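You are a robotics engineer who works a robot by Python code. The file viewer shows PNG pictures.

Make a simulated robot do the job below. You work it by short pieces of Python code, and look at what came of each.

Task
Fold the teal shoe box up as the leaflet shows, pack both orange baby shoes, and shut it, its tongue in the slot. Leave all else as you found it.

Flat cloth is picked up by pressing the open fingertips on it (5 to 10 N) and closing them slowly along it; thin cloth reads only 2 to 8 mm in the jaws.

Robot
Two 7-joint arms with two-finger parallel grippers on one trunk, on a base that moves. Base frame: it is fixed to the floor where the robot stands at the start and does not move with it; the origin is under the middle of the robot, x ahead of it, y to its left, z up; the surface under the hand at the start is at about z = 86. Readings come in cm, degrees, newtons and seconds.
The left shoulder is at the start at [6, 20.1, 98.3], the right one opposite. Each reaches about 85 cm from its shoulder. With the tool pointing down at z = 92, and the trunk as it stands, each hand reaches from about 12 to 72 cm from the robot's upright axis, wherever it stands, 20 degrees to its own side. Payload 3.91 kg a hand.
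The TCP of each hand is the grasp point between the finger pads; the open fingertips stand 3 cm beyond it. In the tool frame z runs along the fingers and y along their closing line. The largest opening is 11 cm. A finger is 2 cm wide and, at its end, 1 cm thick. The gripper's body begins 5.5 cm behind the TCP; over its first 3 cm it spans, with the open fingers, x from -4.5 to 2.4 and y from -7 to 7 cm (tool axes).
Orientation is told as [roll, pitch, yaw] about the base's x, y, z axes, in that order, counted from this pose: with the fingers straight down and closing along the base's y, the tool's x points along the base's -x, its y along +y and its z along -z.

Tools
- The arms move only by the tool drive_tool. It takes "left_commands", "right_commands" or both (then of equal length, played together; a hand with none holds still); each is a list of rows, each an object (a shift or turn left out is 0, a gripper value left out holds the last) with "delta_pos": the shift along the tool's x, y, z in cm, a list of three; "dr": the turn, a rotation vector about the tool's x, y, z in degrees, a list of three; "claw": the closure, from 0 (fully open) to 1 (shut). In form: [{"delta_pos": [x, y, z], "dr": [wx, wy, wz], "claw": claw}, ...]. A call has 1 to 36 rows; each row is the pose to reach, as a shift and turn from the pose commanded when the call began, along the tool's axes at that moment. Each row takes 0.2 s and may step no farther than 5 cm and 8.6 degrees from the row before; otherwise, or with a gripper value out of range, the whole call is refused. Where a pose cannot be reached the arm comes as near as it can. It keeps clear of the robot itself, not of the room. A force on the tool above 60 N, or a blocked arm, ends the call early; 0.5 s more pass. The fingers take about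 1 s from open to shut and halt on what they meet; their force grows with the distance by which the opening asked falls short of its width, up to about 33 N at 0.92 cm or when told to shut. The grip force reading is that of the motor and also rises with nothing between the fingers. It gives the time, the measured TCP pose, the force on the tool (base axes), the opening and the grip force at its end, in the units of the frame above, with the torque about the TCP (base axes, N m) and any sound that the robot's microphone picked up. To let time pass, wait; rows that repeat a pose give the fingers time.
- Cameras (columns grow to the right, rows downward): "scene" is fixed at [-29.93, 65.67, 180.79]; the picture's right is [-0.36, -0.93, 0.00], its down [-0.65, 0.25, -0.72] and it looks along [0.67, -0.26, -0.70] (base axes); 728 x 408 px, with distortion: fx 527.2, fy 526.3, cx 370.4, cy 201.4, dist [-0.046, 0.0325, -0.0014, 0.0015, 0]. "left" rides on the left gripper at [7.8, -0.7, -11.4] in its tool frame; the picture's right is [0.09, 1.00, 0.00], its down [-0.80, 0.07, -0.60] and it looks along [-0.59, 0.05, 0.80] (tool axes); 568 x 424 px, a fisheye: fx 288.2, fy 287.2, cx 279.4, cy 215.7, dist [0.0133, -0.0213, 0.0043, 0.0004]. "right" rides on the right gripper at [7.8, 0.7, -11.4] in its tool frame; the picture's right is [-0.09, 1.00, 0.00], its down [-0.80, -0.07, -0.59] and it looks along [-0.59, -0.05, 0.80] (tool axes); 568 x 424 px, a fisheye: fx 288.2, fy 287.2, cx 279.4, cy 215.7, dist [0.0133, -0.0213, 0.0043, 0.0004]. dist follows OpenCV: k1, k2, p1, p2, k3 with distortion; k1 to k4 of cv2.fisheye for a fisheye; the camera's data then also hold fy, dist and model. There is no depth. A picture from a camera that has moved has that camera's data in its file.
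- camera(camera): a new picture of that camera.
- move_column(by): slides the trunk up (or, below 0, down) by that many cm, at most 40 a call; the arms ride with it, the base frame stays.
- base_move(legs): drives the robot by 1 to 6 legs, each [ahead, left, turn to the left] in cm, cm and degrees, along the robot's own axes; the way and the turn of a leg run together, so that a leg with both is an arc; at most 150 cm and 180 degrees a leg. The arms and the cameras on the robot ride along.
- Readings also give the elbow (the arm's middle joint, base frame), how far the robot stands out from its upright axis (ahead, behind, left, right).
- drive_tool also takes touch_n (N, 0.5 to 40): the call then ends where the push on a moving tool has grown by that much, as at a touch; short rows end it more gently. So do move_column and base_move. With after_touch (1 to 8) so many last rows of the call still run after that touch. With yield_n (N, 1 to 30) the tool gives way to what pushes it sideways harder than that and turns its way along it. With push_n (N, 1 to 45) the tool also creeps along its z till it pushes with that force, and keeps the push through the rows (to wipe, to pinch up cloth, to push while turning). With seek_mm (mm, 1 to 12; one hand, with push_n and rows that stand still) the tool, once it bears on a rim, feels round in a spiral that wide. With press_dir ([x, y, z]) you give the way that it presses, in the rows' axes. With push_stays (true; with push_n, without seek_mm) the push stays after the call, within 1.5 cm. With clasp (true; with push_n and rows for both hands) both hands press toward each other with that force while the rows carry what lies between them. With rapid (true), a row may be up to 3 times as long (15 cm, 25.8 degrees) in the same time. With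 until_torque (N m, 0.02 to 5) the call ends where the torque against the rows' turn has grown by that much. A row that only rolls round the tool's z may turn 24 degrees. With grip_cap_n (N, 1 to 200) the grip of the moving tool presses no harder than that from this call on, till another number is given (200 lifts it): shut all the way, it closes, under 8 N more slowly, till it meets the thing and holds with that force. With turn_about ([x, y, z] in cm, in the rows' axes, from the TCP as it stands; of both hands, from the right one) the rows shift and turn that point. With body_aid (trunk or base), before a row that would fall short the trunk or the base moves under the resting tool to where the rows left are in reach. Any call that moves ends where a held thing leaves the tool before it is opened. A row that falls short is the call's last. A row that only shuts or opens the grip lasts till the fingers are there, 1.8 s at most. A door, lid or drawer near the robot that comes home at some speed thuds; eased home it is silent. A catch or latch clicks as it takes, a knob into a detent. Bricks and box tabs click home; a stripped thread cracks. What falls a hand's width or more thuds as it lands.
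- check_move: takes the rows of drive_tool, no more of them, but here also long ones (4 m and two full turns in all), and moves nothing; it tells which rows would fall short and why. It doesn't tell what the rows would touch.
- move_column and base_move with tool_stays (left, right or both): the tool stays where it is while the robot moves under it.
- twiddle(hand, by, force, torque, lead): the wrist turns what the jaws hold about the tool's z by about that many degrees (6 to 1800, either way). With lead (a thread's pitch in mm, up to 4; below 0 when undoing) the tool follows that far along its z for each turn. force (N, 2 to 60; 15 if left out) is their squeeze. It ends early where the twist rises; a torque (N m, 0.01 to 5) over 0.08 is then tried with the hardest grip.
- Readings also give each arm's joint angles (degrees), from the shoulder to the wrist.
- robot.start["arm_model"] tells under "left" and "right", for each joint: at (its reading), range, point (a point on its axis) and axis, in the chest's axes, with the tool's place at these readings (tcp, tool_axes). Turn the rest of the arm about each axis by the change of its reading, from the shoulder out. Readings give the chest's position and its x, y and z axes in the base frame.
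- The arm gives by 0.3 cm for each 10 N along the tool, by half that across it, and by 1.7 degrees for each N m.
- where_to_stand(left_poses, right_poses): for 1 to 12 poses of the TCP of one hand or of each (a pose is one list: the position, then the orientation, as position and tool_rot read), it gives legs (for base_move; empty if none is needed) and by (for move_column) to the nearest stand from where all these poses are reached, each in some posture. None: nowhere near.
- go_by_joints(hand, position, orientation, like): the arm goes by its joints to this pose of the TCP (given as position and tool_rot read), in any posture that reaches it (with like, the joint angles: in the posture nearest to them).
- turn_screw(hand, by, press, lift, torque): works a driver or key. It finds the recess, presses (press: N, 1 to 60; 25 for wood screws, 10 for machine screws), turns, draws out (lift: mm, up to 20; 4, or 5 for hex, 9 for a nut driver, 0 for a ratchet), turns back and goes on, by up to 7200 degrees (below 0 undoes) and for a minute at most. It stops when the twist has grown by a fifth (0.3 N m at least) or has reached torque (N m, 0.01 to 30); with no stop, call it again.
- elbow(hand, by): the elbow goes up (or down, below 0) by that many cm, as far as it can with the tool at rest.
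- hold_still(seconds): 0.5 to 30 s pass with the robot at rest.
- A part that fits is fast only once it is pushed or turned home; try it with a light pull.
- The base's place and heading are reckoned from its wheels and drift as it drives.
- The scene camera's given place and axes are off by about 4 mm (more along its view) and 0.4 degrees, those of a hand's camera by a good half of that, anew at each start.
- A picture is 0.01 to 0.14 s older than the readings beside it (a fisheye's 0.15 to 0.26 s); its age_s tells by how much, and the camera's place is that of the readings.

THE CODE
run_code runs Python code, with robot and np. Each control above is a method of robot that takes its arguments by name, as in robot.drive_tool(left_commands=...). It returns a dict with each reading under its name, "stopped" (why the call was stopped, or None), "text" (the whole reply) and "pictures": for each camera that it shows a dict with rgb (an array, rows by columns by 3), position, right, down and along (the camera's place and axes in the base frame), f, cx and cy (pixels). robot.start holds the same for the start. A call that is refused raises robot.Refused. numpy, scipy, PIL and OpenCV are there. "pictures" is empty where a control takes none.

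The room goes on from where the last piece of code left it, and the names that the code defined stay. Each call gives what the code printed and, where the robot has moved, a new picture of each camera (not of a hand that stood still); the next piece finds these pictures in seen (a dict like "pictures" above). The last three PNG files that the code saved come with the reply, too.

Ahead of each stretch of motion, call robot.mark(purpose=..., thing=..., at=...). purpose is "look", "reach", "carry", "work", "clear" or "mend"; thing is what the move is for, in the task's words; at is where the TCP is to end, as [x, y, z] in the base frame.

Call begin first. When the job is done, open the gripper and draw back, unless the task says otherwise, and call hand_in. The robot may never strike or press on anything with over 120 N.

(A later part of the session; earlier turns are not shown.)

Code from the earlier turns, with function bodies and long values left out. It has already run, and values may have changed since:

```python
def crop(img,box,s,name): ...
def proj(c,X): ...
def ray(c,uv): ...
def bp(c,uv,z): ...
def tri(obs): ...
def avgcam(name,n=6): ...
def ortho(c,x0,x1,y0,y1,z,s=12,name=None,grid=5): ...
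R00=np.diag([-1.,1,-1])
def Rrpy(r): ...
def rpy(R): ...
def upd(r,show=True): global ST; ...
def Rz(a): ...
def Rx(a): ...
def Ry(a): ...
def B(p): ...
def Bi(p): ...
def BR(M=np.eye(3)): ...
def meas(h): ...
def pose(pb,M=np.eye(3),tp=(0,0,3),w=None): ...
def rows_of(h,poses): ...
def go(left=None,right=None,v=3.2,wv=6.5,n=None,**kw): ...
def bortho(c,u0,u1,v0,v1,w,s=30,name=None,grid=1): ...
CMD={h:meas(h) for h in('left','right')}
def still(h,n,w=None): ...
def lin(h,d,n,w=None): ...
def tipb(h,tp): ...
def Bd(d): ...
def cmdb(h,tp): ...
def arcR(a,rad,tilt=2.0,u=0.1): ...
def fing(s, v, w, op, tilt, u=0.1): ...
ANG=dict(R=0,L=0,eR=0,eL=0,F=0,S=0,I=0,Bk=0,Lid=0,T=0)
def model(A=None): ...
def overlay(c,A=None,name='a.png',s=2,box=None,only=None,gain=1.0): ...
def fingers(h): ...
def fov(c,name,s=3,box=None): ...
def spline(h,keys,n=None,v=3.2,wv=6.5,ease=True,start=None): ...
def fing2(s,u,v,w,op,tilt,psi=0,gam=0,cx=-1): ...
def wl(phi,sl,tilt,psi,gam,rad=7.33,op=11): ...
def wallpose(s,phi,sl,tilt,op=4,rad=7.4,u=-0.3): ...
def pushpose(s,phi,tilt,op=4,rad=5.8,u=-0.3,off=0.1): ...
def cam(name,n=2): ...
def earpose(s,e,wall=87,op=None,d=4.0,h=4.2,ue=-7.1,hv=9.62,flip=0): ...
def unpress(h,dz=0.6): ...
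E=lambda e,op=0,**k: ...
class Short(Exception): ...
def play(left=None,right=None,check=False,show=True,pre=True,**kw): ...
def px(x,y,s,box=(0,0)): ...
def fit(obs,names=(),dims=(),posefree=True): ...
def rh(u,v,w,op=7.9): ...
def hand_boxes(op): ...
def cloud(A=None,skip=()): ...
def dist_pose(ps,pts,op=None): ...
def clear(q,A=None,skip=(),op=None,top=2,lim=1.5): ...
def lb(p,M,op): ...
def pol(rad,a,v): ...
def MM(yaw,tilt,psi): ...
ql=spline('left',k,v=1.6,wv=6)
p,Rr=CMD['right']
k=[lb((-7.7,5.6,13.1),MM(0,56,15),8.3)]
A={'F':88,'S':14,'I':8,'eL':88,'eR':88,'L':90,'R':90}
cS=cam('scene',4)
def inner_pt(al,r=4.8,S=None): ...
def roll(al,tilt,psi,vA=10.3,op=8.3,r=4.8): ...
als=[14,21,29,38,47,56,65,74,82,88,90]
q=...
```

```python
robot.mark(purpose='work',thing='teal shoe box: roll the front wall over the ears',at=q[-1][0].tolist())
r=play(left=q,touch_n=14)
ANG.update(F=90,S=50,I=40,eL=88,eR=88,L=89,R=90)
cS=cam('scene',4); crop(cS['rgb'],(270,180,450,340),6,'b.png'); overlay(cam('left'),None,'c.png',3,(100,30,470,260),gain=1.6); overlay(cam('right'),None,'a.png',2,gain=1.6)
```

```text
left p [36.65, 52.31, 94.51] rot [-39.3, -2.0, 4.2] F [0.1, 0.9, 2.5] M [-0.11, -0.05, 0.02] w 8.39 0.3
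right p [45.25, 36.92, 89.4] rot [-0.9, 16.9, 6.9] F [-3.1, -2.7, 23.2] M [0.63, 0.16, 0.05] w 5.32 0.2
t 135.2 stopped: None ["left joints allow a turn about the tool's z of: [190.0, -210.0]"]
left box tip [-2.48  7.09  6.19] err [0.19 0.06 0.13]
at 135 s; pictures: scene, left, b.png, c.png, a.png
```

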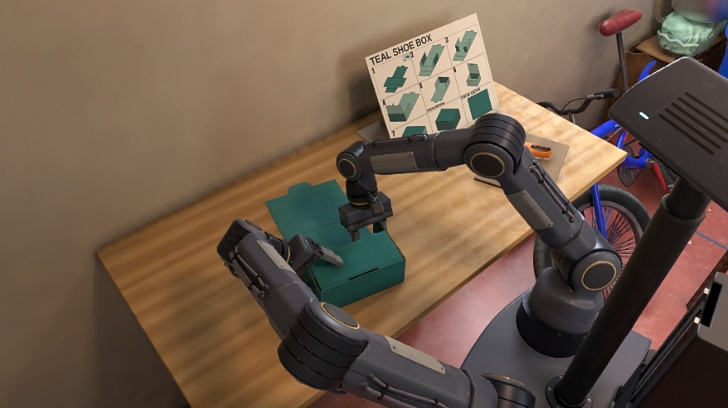

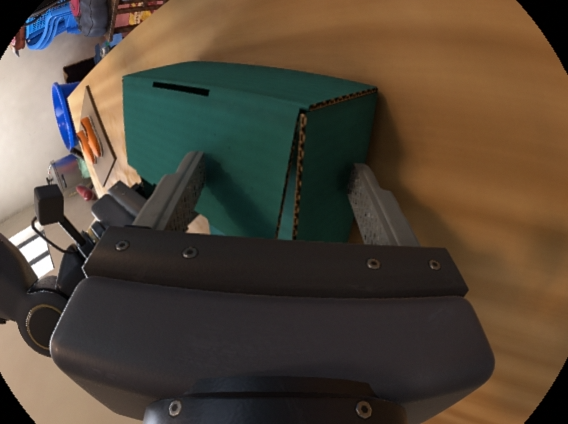

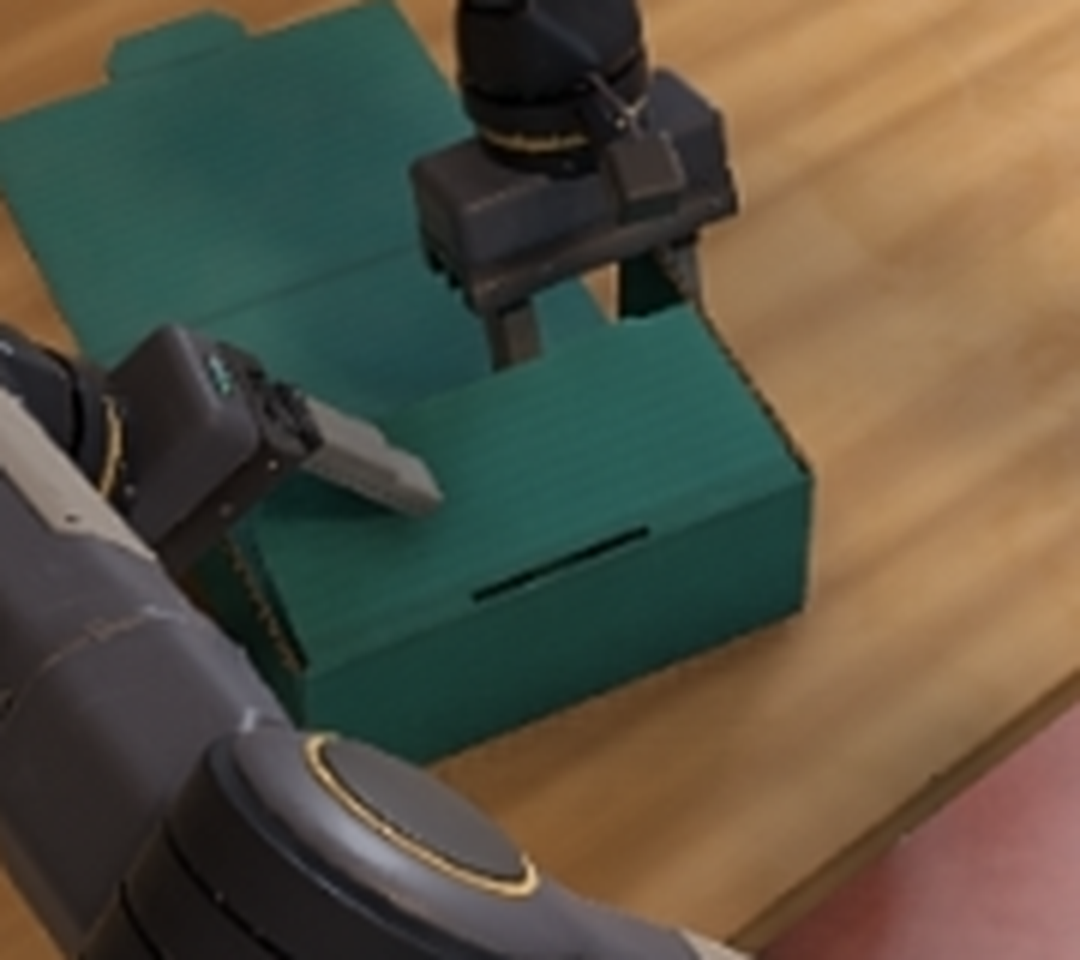

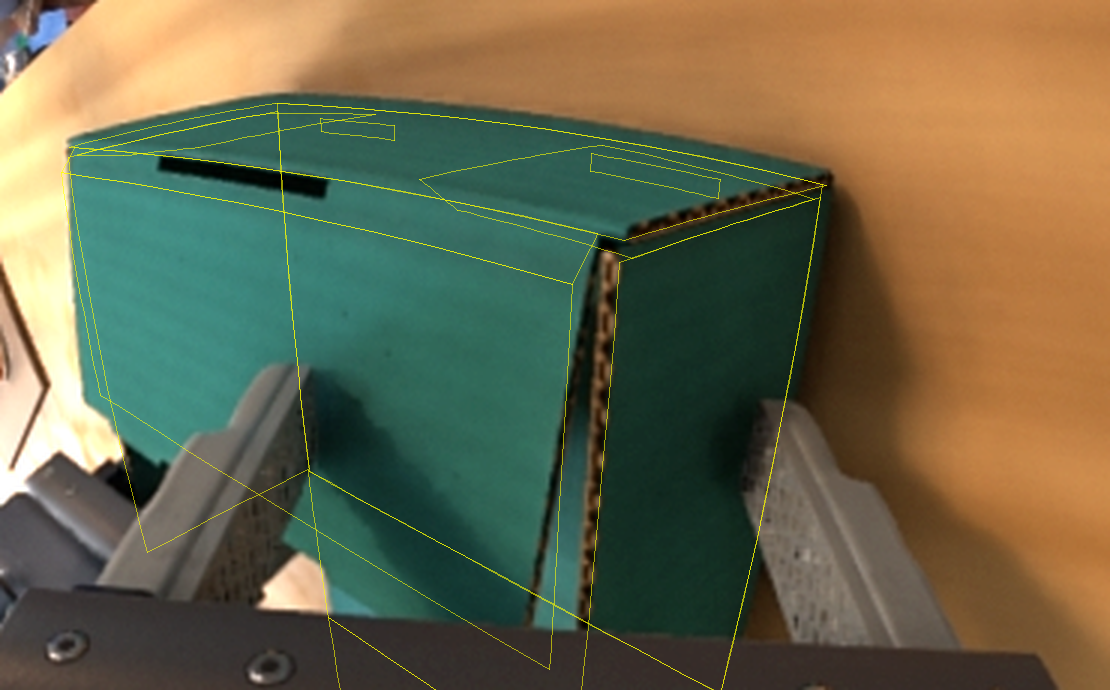

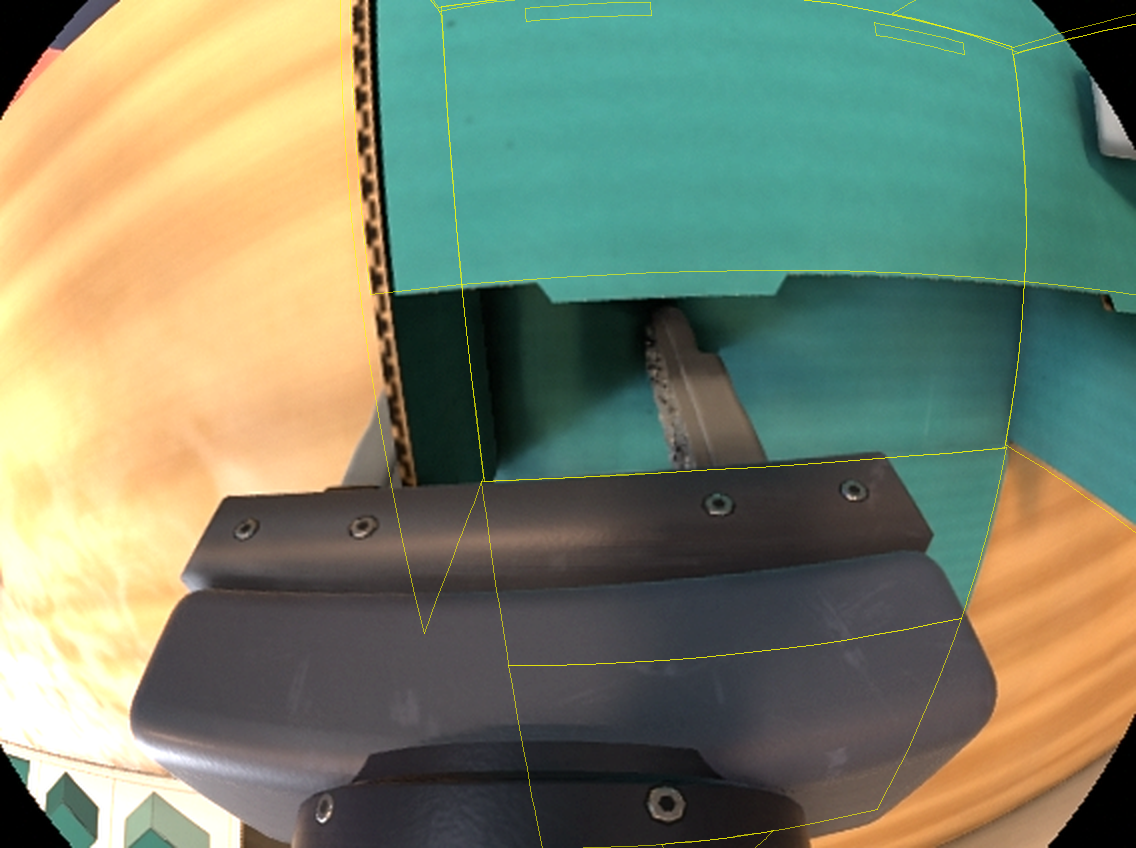

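```python
def cB(p,yaw,tilt,op,psi=0): return pose(p,MM(yaw,tilt,psi),tp=(1,-op/2,3),w=op)
print(cmdb('left',(1,-4.15,3)))
k=[cB((-3.3,4.0,8.1),0,30,8.5,1),cB((-2.7,4.2,7.6),5,18,9),cB((-2.3,4.4,7.2),20,6,9.3),cB((-2.2,4.5,7.0),45,0,9.3),cB((-2.15,4.5,6.95),67,0,9.3),cB((-2.1,4.5,6.9),90,0,9.3)]
q1=spline('left',k,wv=7)
def pinch(al,r=4.4,uA=-7.5,v=4.5,op=None):
    u,w=inner_pt(al,r,S=85); op=op or u-uA; return cB((u,v,w),90,0,op)
q2=[pinch(108,op=o) for o in(8.2,7.1,6.1,5.4)]+[pinch(a) for a in(114,122,130,138,146,153,160,165)]
print(len(q1)); clear(q1,{'S':80,'I':25},skip=('I',),lim=1.0)
play(left=q1+q2,check=True);
```

```text
[-3.9   3.89  8.63]
21
0 [(0.86, 'f+', 'L')]
every row is in reach
at 135 s; pictures: scene
```

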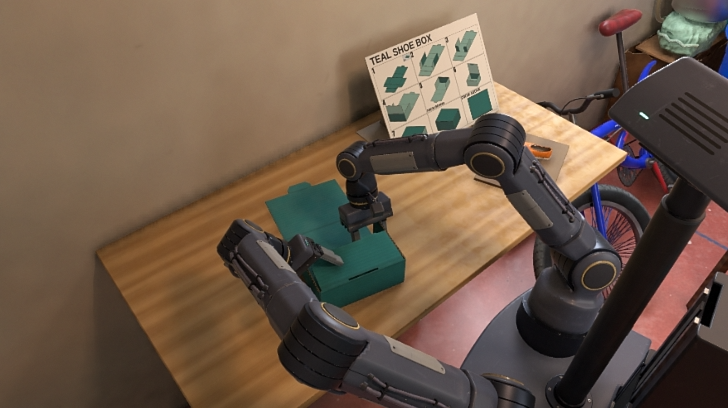

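```python
r=play(left=q1,touch_n=14)
ANG.update(S=80,I=25)
cS=cam('scene',4); crop(cS['rgb'],(270,180,450,340),6,'b.png'); overlay(cam('left'),None,'c.png',3,(100,0,470,260),gain=1.3); overlay(cam('right'),None,'a.png',2,gain=1.3)
```

```text
left p [33.14, 48.24, 96.0] rot [-0.1, 0.0, 96.8] F [1.7, 0.3, 1.6] M [0.05, -0.18, -0.01] w 9.28 0.1
right p [45.25, 36.92, 89.4] rot [-0.9, 16.8, 6.9] F [-2.5, -1.0, 22.7] M [0.64, 0.17, 0.08] w 5.32 0.0
t 139.8 stopped: None ["left joints allow a turn about the tool's z of: [300.0, -130.0]"]
left box tip [-6.42  5.34  7.  ] err [ 0.34 -0.12  0.1 ]
at 140 s; pictures: scene, left, b.png, c.png, a.png
```

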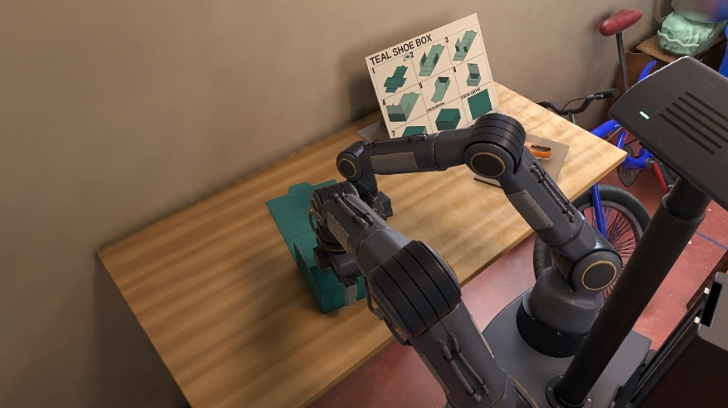

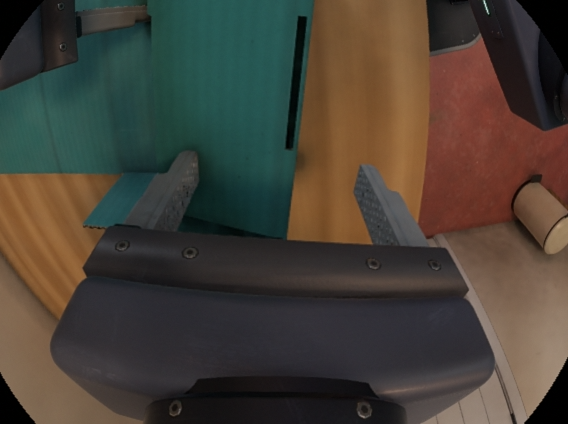

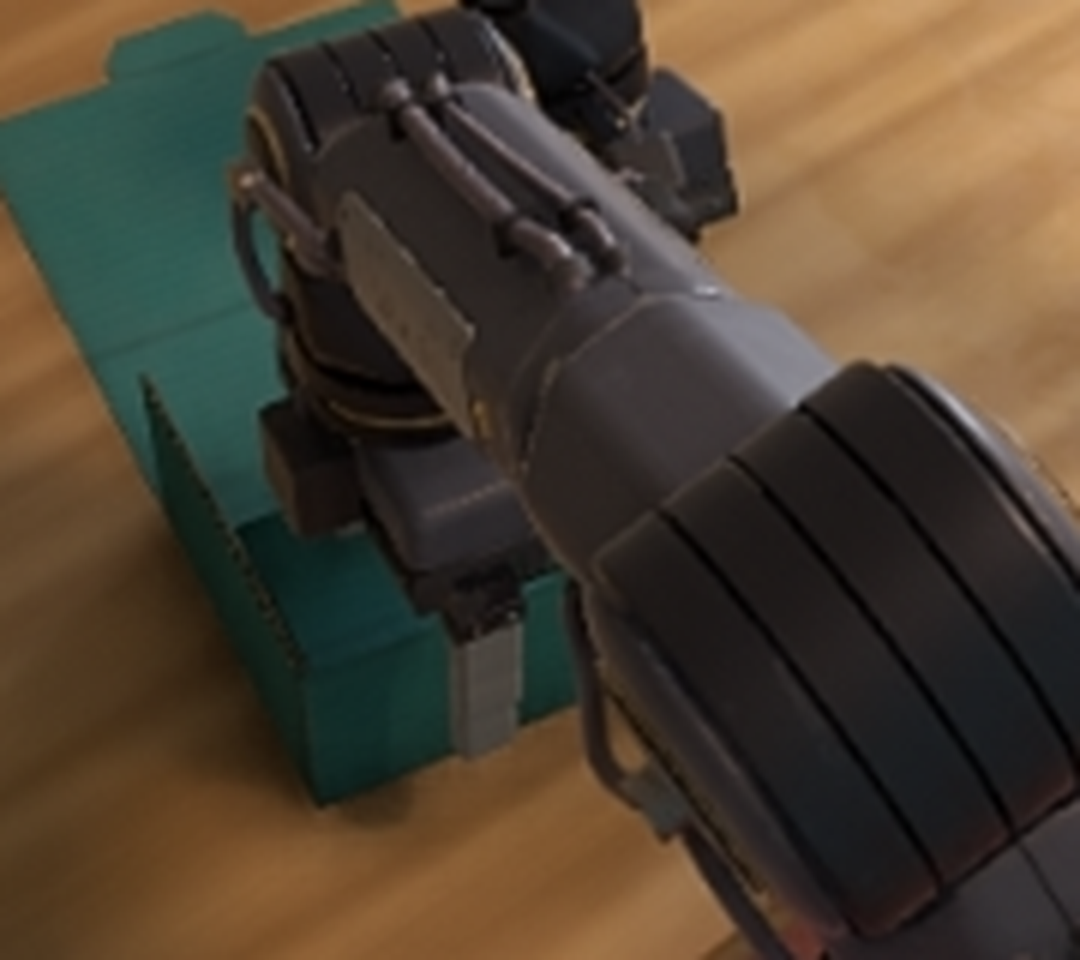

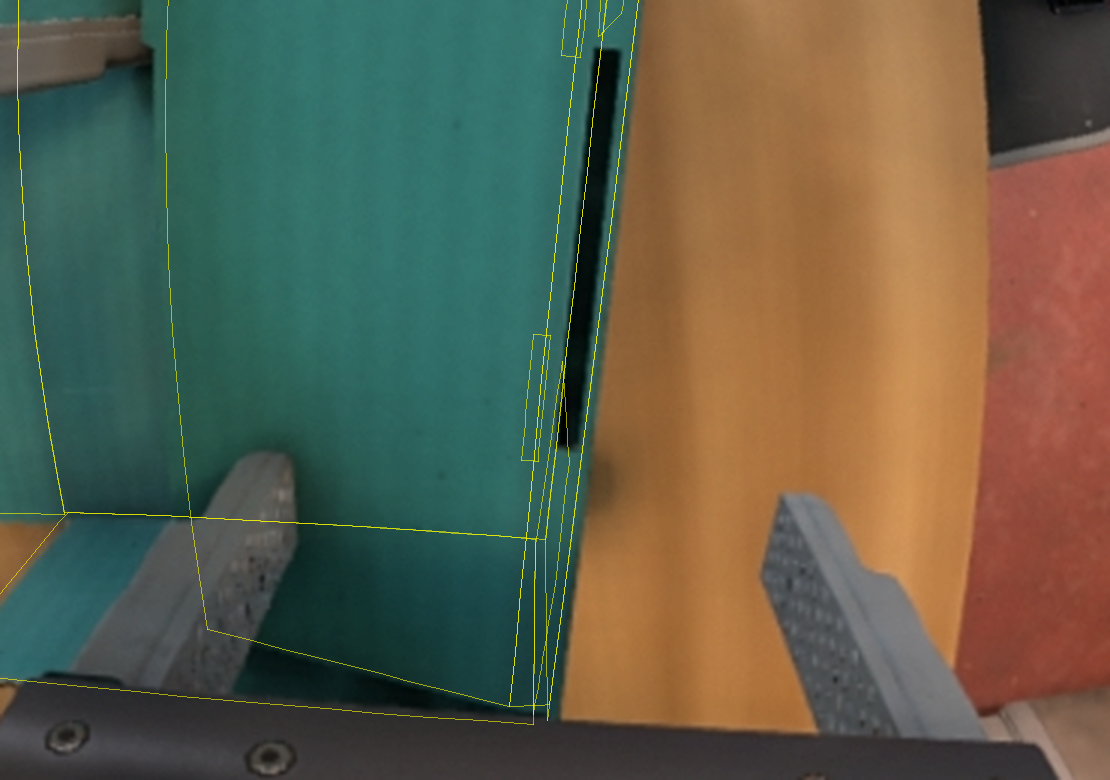

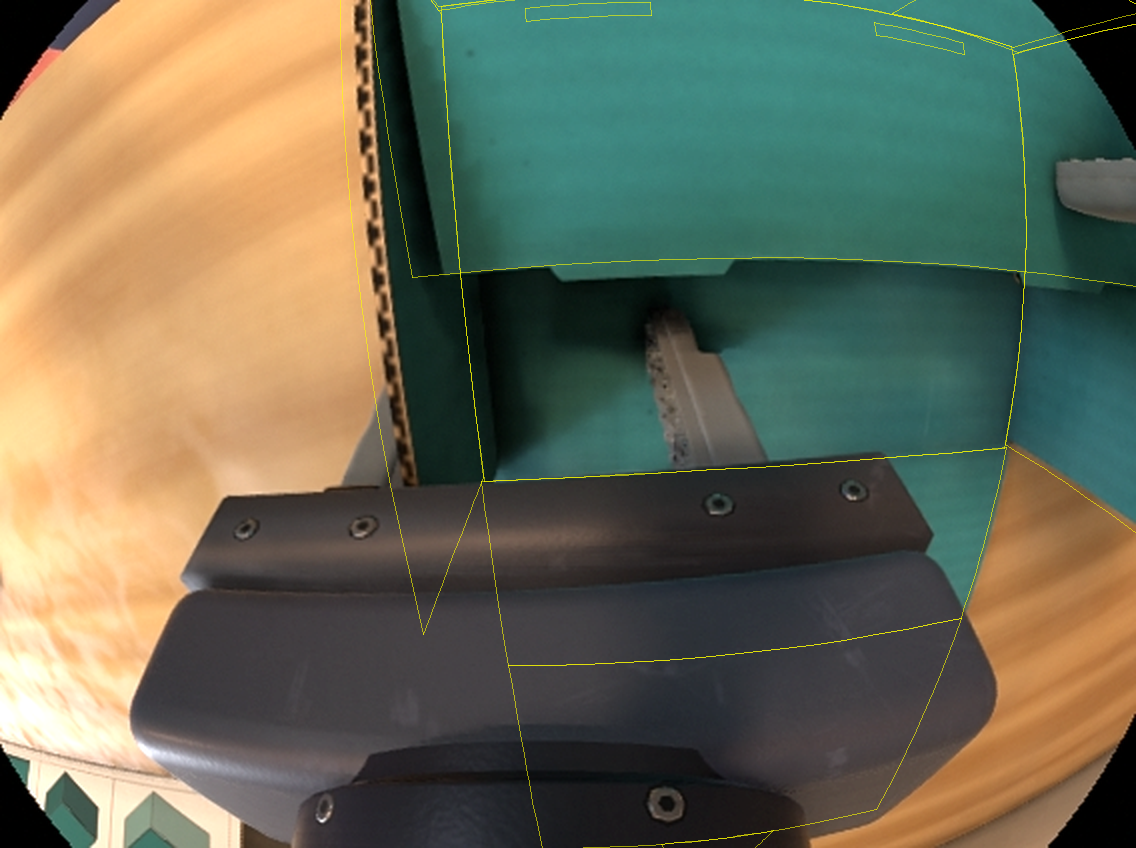

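```python
CMD['left']=meas('left')
P_=lambda al,op=None: pinch(al,4.8,-7.6,4.35,op)
q2=[P_(106,o) for o in(8.4,7.4,6.5,5.8)]+[P_(a) for a in(111,118,126,134,142,149,155,160,164,166)]
q2=[(x[0],x[1],q2[min(i+1,len(q2)-1)][2]) for i,x in enumerate(q2)]
print([round(x[2],1) for x in q2])
r=play(left=q2+[q2[-1]],grip_cap_n=25)
ANG.update(S=85,I=81)
cL=cam('left');crop((cL['rgb']*1.3).clip(0,255).astype(np.uint8),(100,0,470,260),3,'c.png'); overlay(cam('right'),None,'a.png',2,gain=1.3)
```

```text
[7.4, 6.5, 5.8, np.float64(5.6), np.float64(5.3), np.float64(4.9), np.float64(4.5), np.float64(4.0), np.float64(3.5), np.float64(3.0), np.float64(2.7), np.float64(2.3), np.float64(2.2), np.float64(2.2)]
left p [33.18, 48.4, 92.41] rot [-0.6, 0.0, 96.4] F [2.9, -0.2, -0.1] M [0.0, -0.16, 0.06] w 2.28 3.6
right p [45.23, 36.93, 89.4] rot [-0.9, 16.9, 7.0] F [-2.6, -1.9, 22.4] M [0.6, 0.2, 0.12] w 5.32 0.0
t 144.3 stopped: stopped in row 15 (left hand): the held thing left the tool; the commanded pose is now the measured one ["left joints allow a turn about the tool's z of: [290.0, -130.0]", 'stopped in row 15 (left hand): the held thing left the tool; the commanded pose is now the measured one']
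left box tip [-6.34  5.5   3.41] err [0.13 0.16 0.01]
at 144 s; pictures: scene, left, c.png, a.png
```

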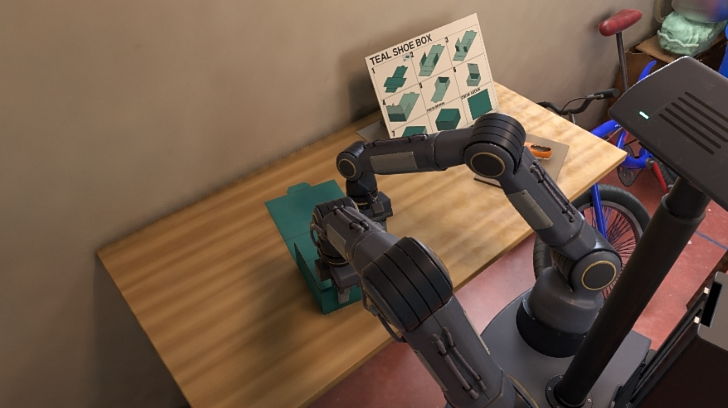

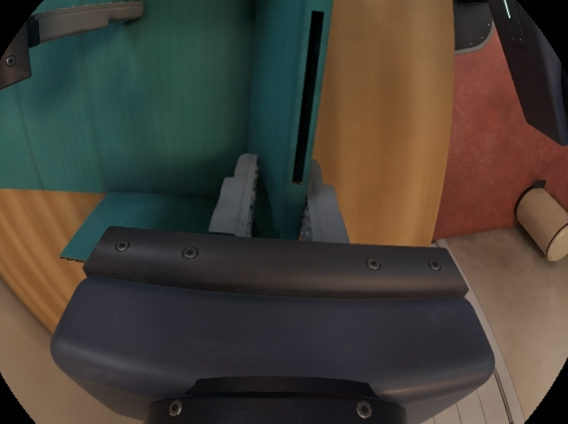

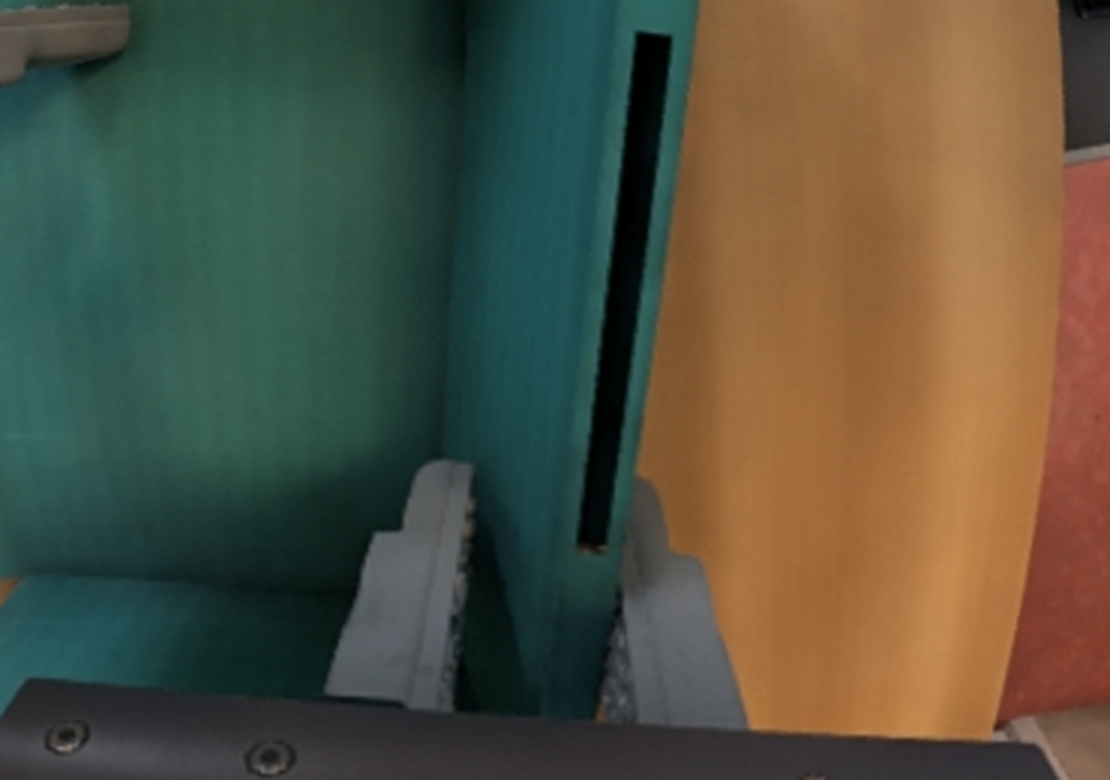

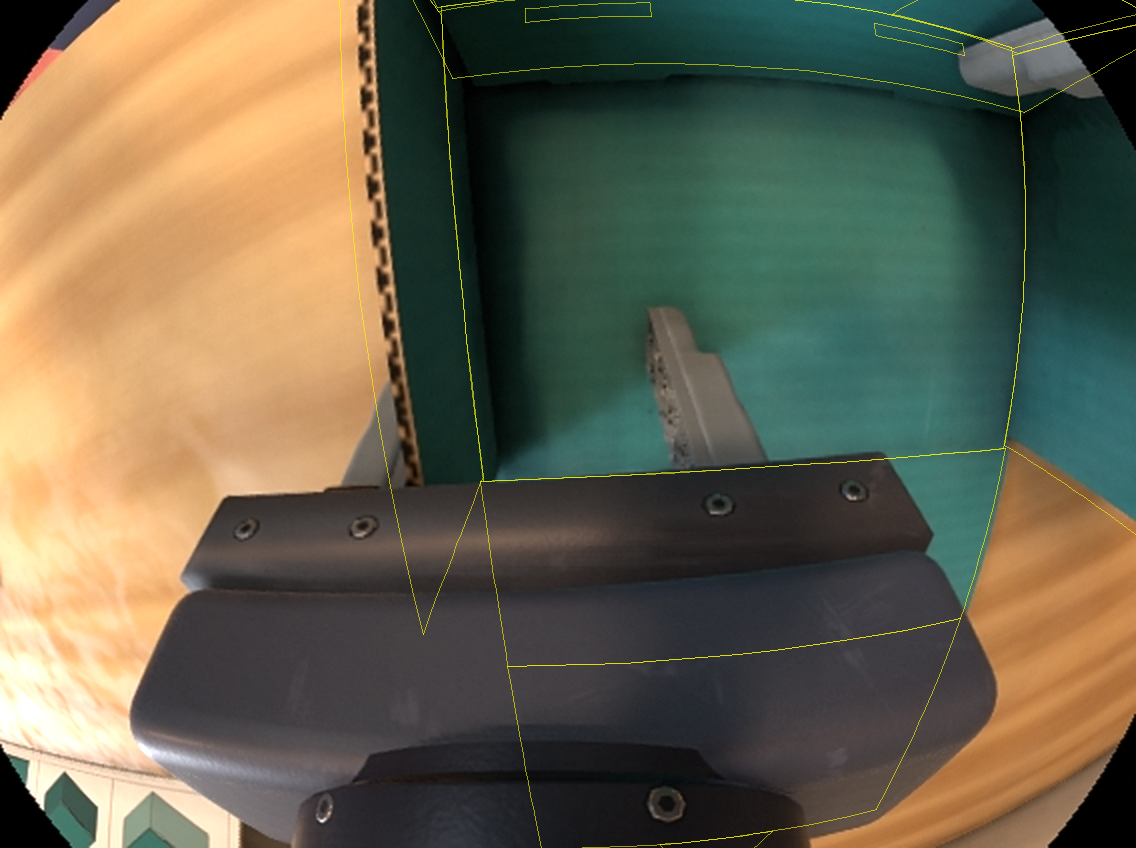

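```python
q=[pose((u,5.5,w),Rz(90),w=o) for u,w,o in((-6.45,3.2,1.8),(-6.6,2.9,1.4),(-6.75,2.6,1.0),(-6.88,2.5,0.5),(-6.92,2.5,0.5),(-6.92,2.5,0.5),(-6.92,2.5,0.5))]
robot.mark(purpose='work',thing='teal shoe box: press the tabs into their slots',at=q[-1][0].tolist())
r=play(left=q,grip_cap_n=20)
ANG.update(S=90,I=90)
cL=cam('left');crop((cL['rgb']*1.3).clip(0,255).astype(np.uint8),(100,0,470,260),3,'c.png'); cR=cam('right',4);crop((cR['rgb']*2.0).clip(0,255).astype(np.uint8),(170,0,568,130),3.5,'a.png')
```

```text
left p [33.12, 48.29, 92.41] rot [-1.4, 0.1, 96.5] F [9.1, 2.7, 18.0] M [0.08, -0.46, 0.05] w 2.15 18.8
right p [45.24, 36.92, 89.39] rot [-0.7, 16.9, 7.1] F [-4.3, 0.1, 23.4] M [0.6, 0.16, 0.13] w 5.33 0.1
t 145.8 stopped: None ["left joints allow a turn about the tool's z of: [300.0, -130.0]"]
left box tip [-6.37  5.39  3.41] err [ 0.49 -0.05  0.91]
at 146 s; pictures: scene, c.png, a.png
```

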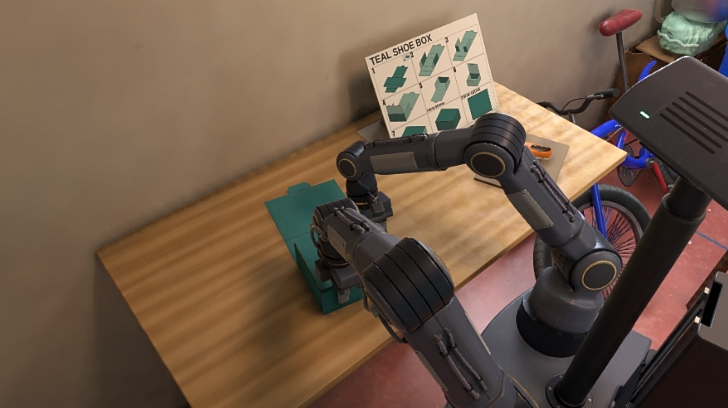

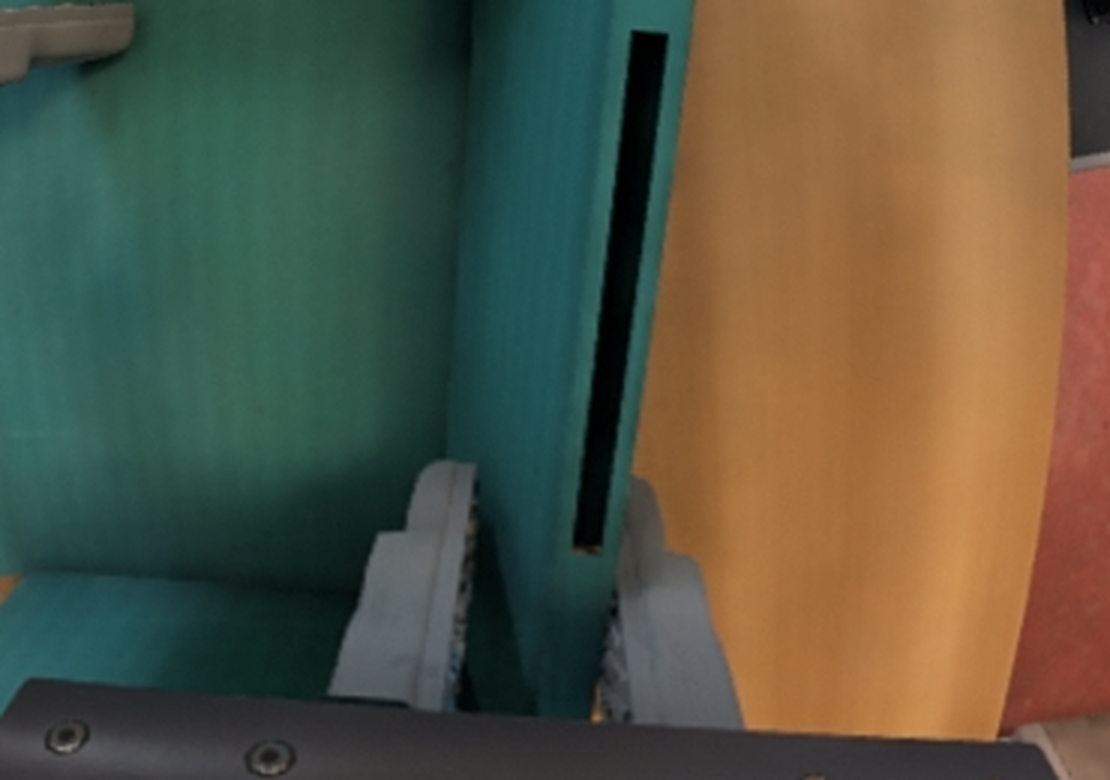

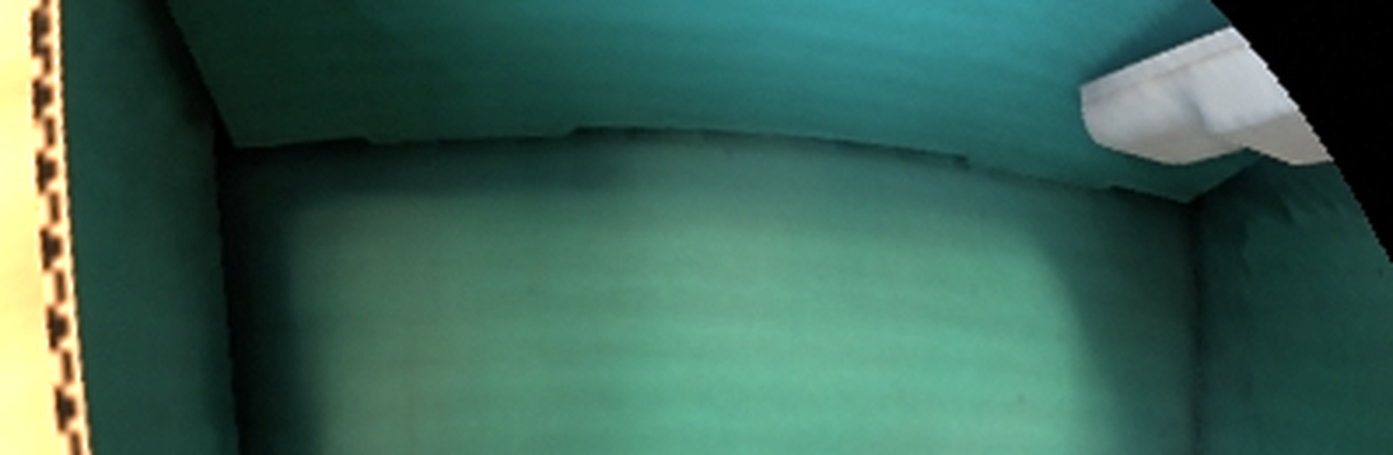

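```python
q=[pose((-6.8,5.5,w),Rz(90),w=0.5) for w in(2.9,3.3,3.55,3.7,3.7,3.7)]
r=play(left=q)
cL=cam('left');crop((cL['rgb']*1.3).clip(0,255).astype(np.uint8),(100,0,470,260),3,'c.png'); cR=cam('right',4);crop((cR['rgb']*2.0).clip(0,255).astype(np.uint8),(170,0,568,130),3.5,'a.png')
```

```text
left p [32.9, 48.14, 92.56] rot [-0.7, 0.1, 96.5] F [2.2, -1.8, -2.8] M [-0.06, -0.57, 0.21] w 1.77 19.2
right p [45.2, 36.91, 89.39] rot [-0.7, 16.9, 7.2] F [-3.1, -1.5, 25.4] M [0.71, 0.17, 0.07] w 5.33 0.1
t 147.8 stopped: None ["left joints allow a turn about the tool's z of: [290.0, -130.0]"]
left box tip [-6.64  5.27  3.56] err [ 0.15 -0.21 -0.14]
at 148 s; pictures: scene, left, c.png, a.png
```

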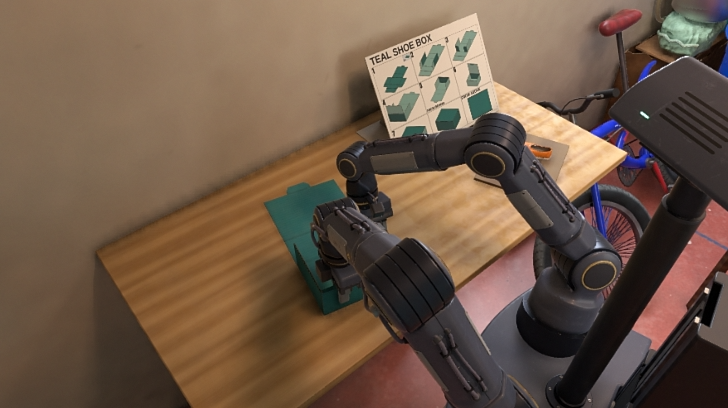

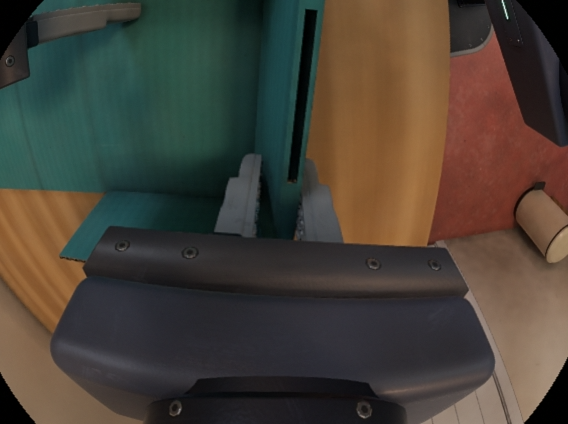

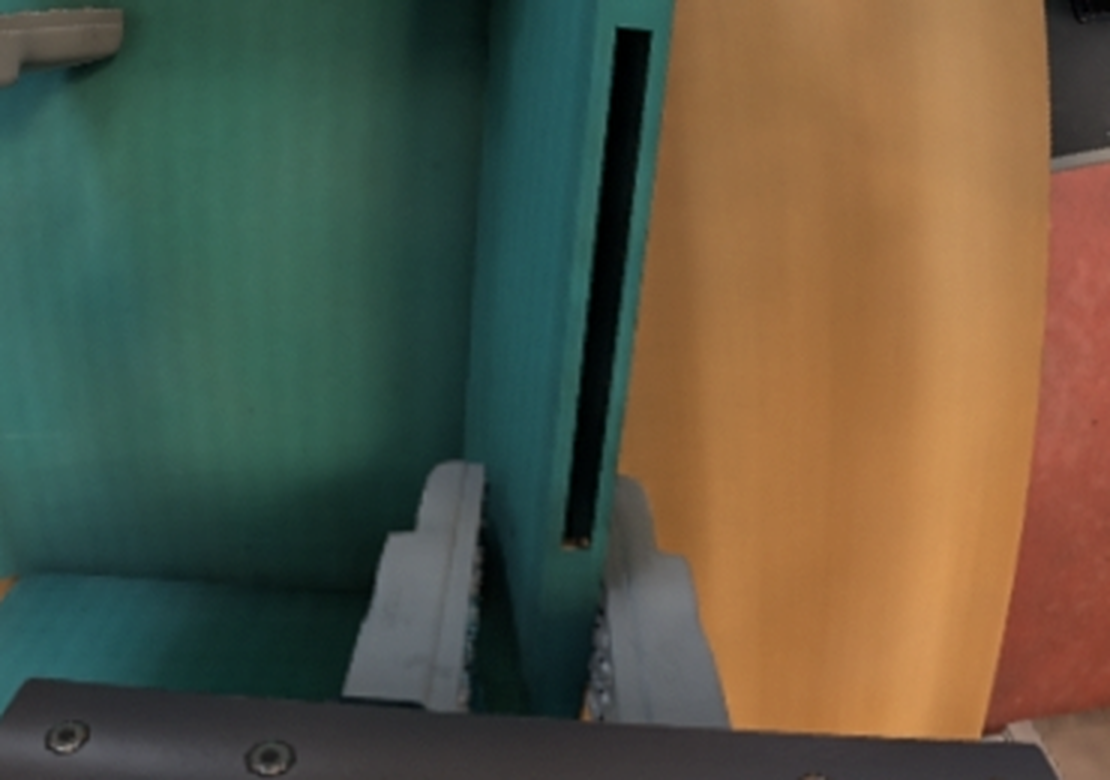

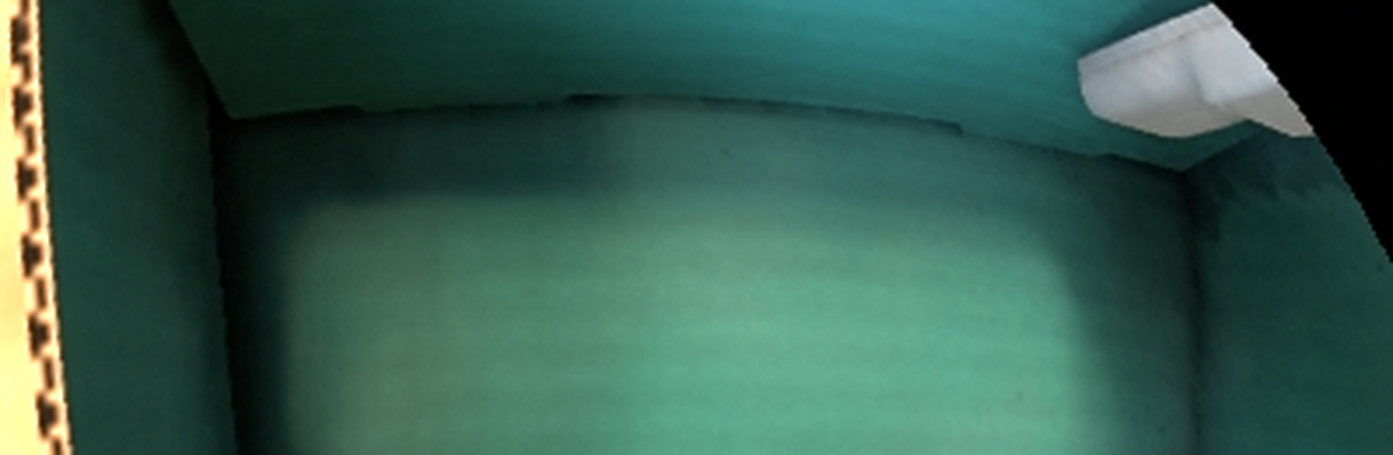

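```python
q=[pose((u,5.35,3.62),Ry(a)@Rz(90),w=0.1) for u,a in((-6.78,-1.5),(-6.8,-3),(-6.85,-4),(-6.88,-4),(-6.88,-4),(-6.88,-4))]
r=play(left=q,grip_cap_n=200)
cL=cam('left');crop((cL['rgb']*1.3).clip(0,255).astype(np.uint8),(100,0,470,260),3,'c.png'); cR=cam('right',4);crop((cR['rgb']*2.0).clip(0,255).astype(np.uint8),(170,0,568,130),3.5,'a.png')
```

```text
left p [32.44, 48.2, 92.63] rot [-3.2, -0.1, 96.6] F [3.0, 1.8, 0.6] M [-0.16, 0.41, 0.23] w 1.06 33.2
right p [45.2, 36.92, 89.39] rot [-0.6, 16.9, 7.1] F [-4.3, -2.4, 25.4] M [0.66, 0.19, 0.14] w 5.33 0.0
t 149.1 stopped: None ["left joints allow a turn about the tool's z of: [300.0, -140.0]"]
left box tip [-6.96  5.39  3.63] err [-0.04  0.03  0.02]
at 149 s; pictures: scene, left, c.png, a.png
```

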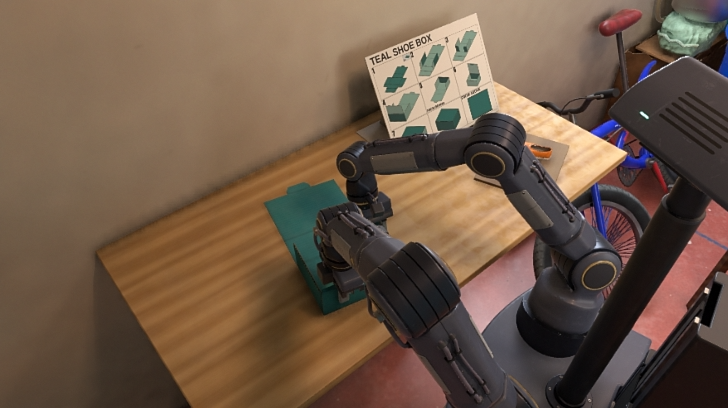

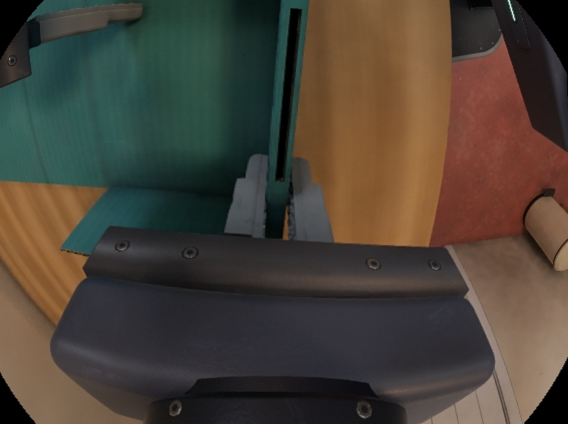

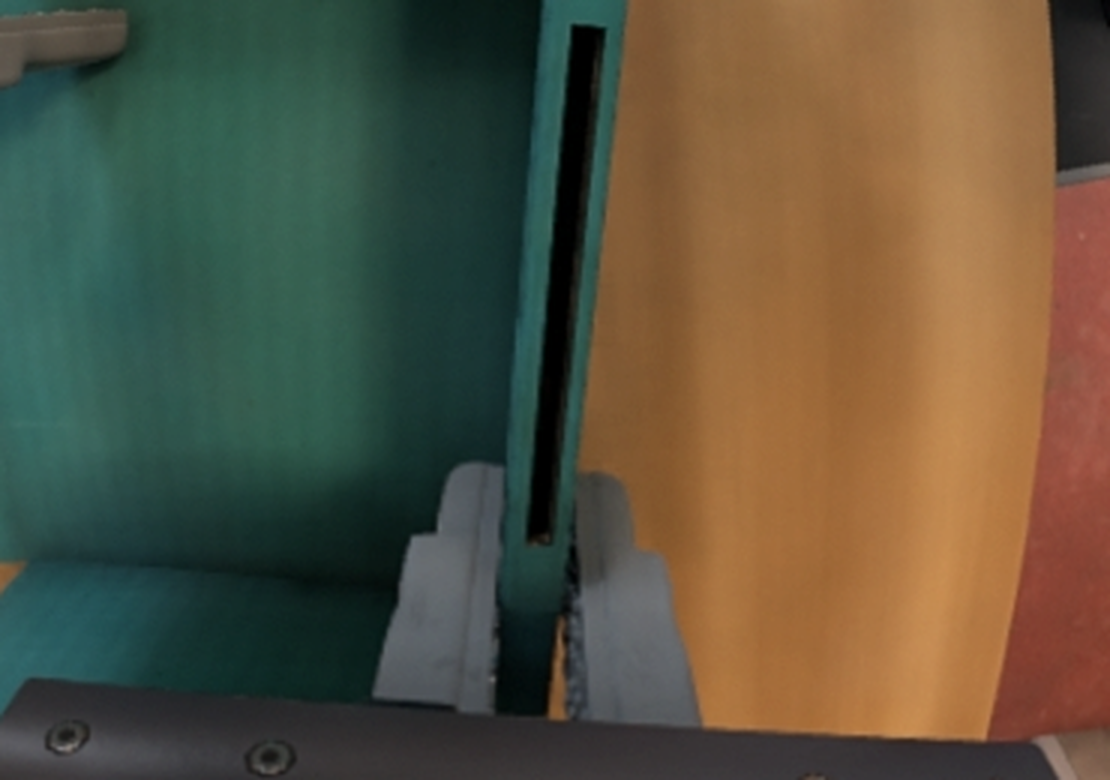

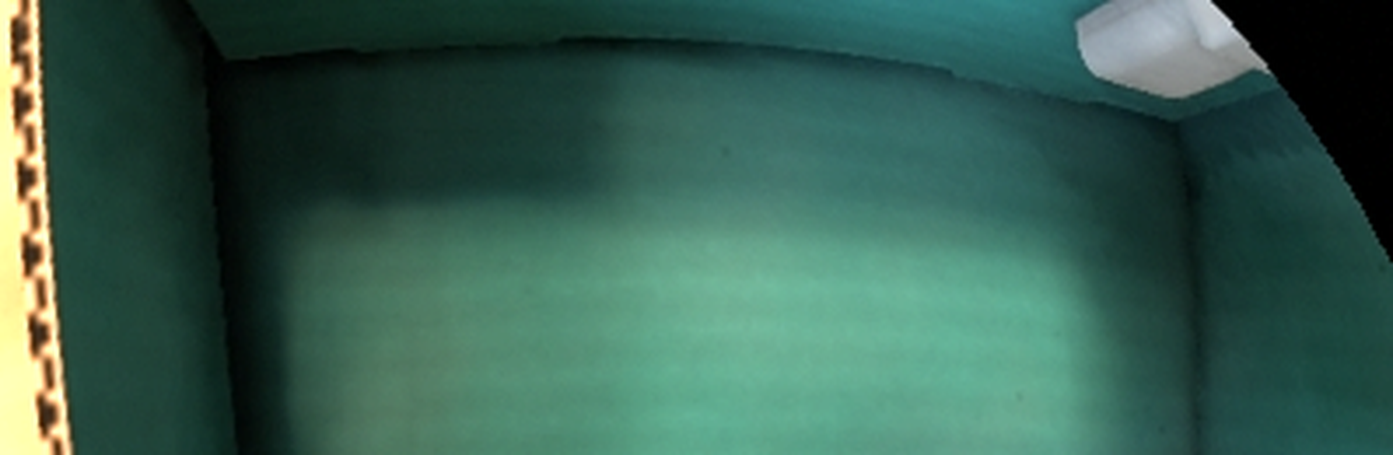

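```python
print([l for l in r['text'].split('\n') if 'sound' in l or 'click' in l])
top=cmdb('left',(0,0,-1.4)); print(top)
q=[pose(top,Ry(a)@Rz(90),tp=(0,0,-1.4),w=0.1) for a in(-2,0,1.5,3,4,4,4)]
r=play(left=q)
print([l for l in r['text'].split('\n') if 'sound' in l or 'click' in l])
cL=cam('left');crop((cL['rgb']*1.3).clip(0,255).astype(np.uint8),(100,0,470,260),3,'c.png'); cR=cam('right',4);crop((cR['rgb']*2.0).clip(0,255).astype(np.uint8),(170,0,568,130),3.5,'a.png')
```

```text
[]
[-7.19  5.35  8.01]
left p [32.44, 48.17, 92.73] rot [1.9, 0.0, 96.8] F [6.6, 0.2, -0.9] M [0.03, -1.15, 0.32] w 0.9 28.6
right p [45.18, 36.92, 89.41] rot [-0.9, 17.0, 7.2] F [-3.3, -2.2, 23.6] M [0.64, 0.19, 0.14] w 5.34 0.0
t 150.6 stopped: None ["left joints allow a turn about the tool's z of: [300.0, -130.0]"]
left box tip [-7.23  5.35  3.73] err [0.15 0.02 0.12]
[]
at 151 s; pictures: scene, left, c.png, a.png
```

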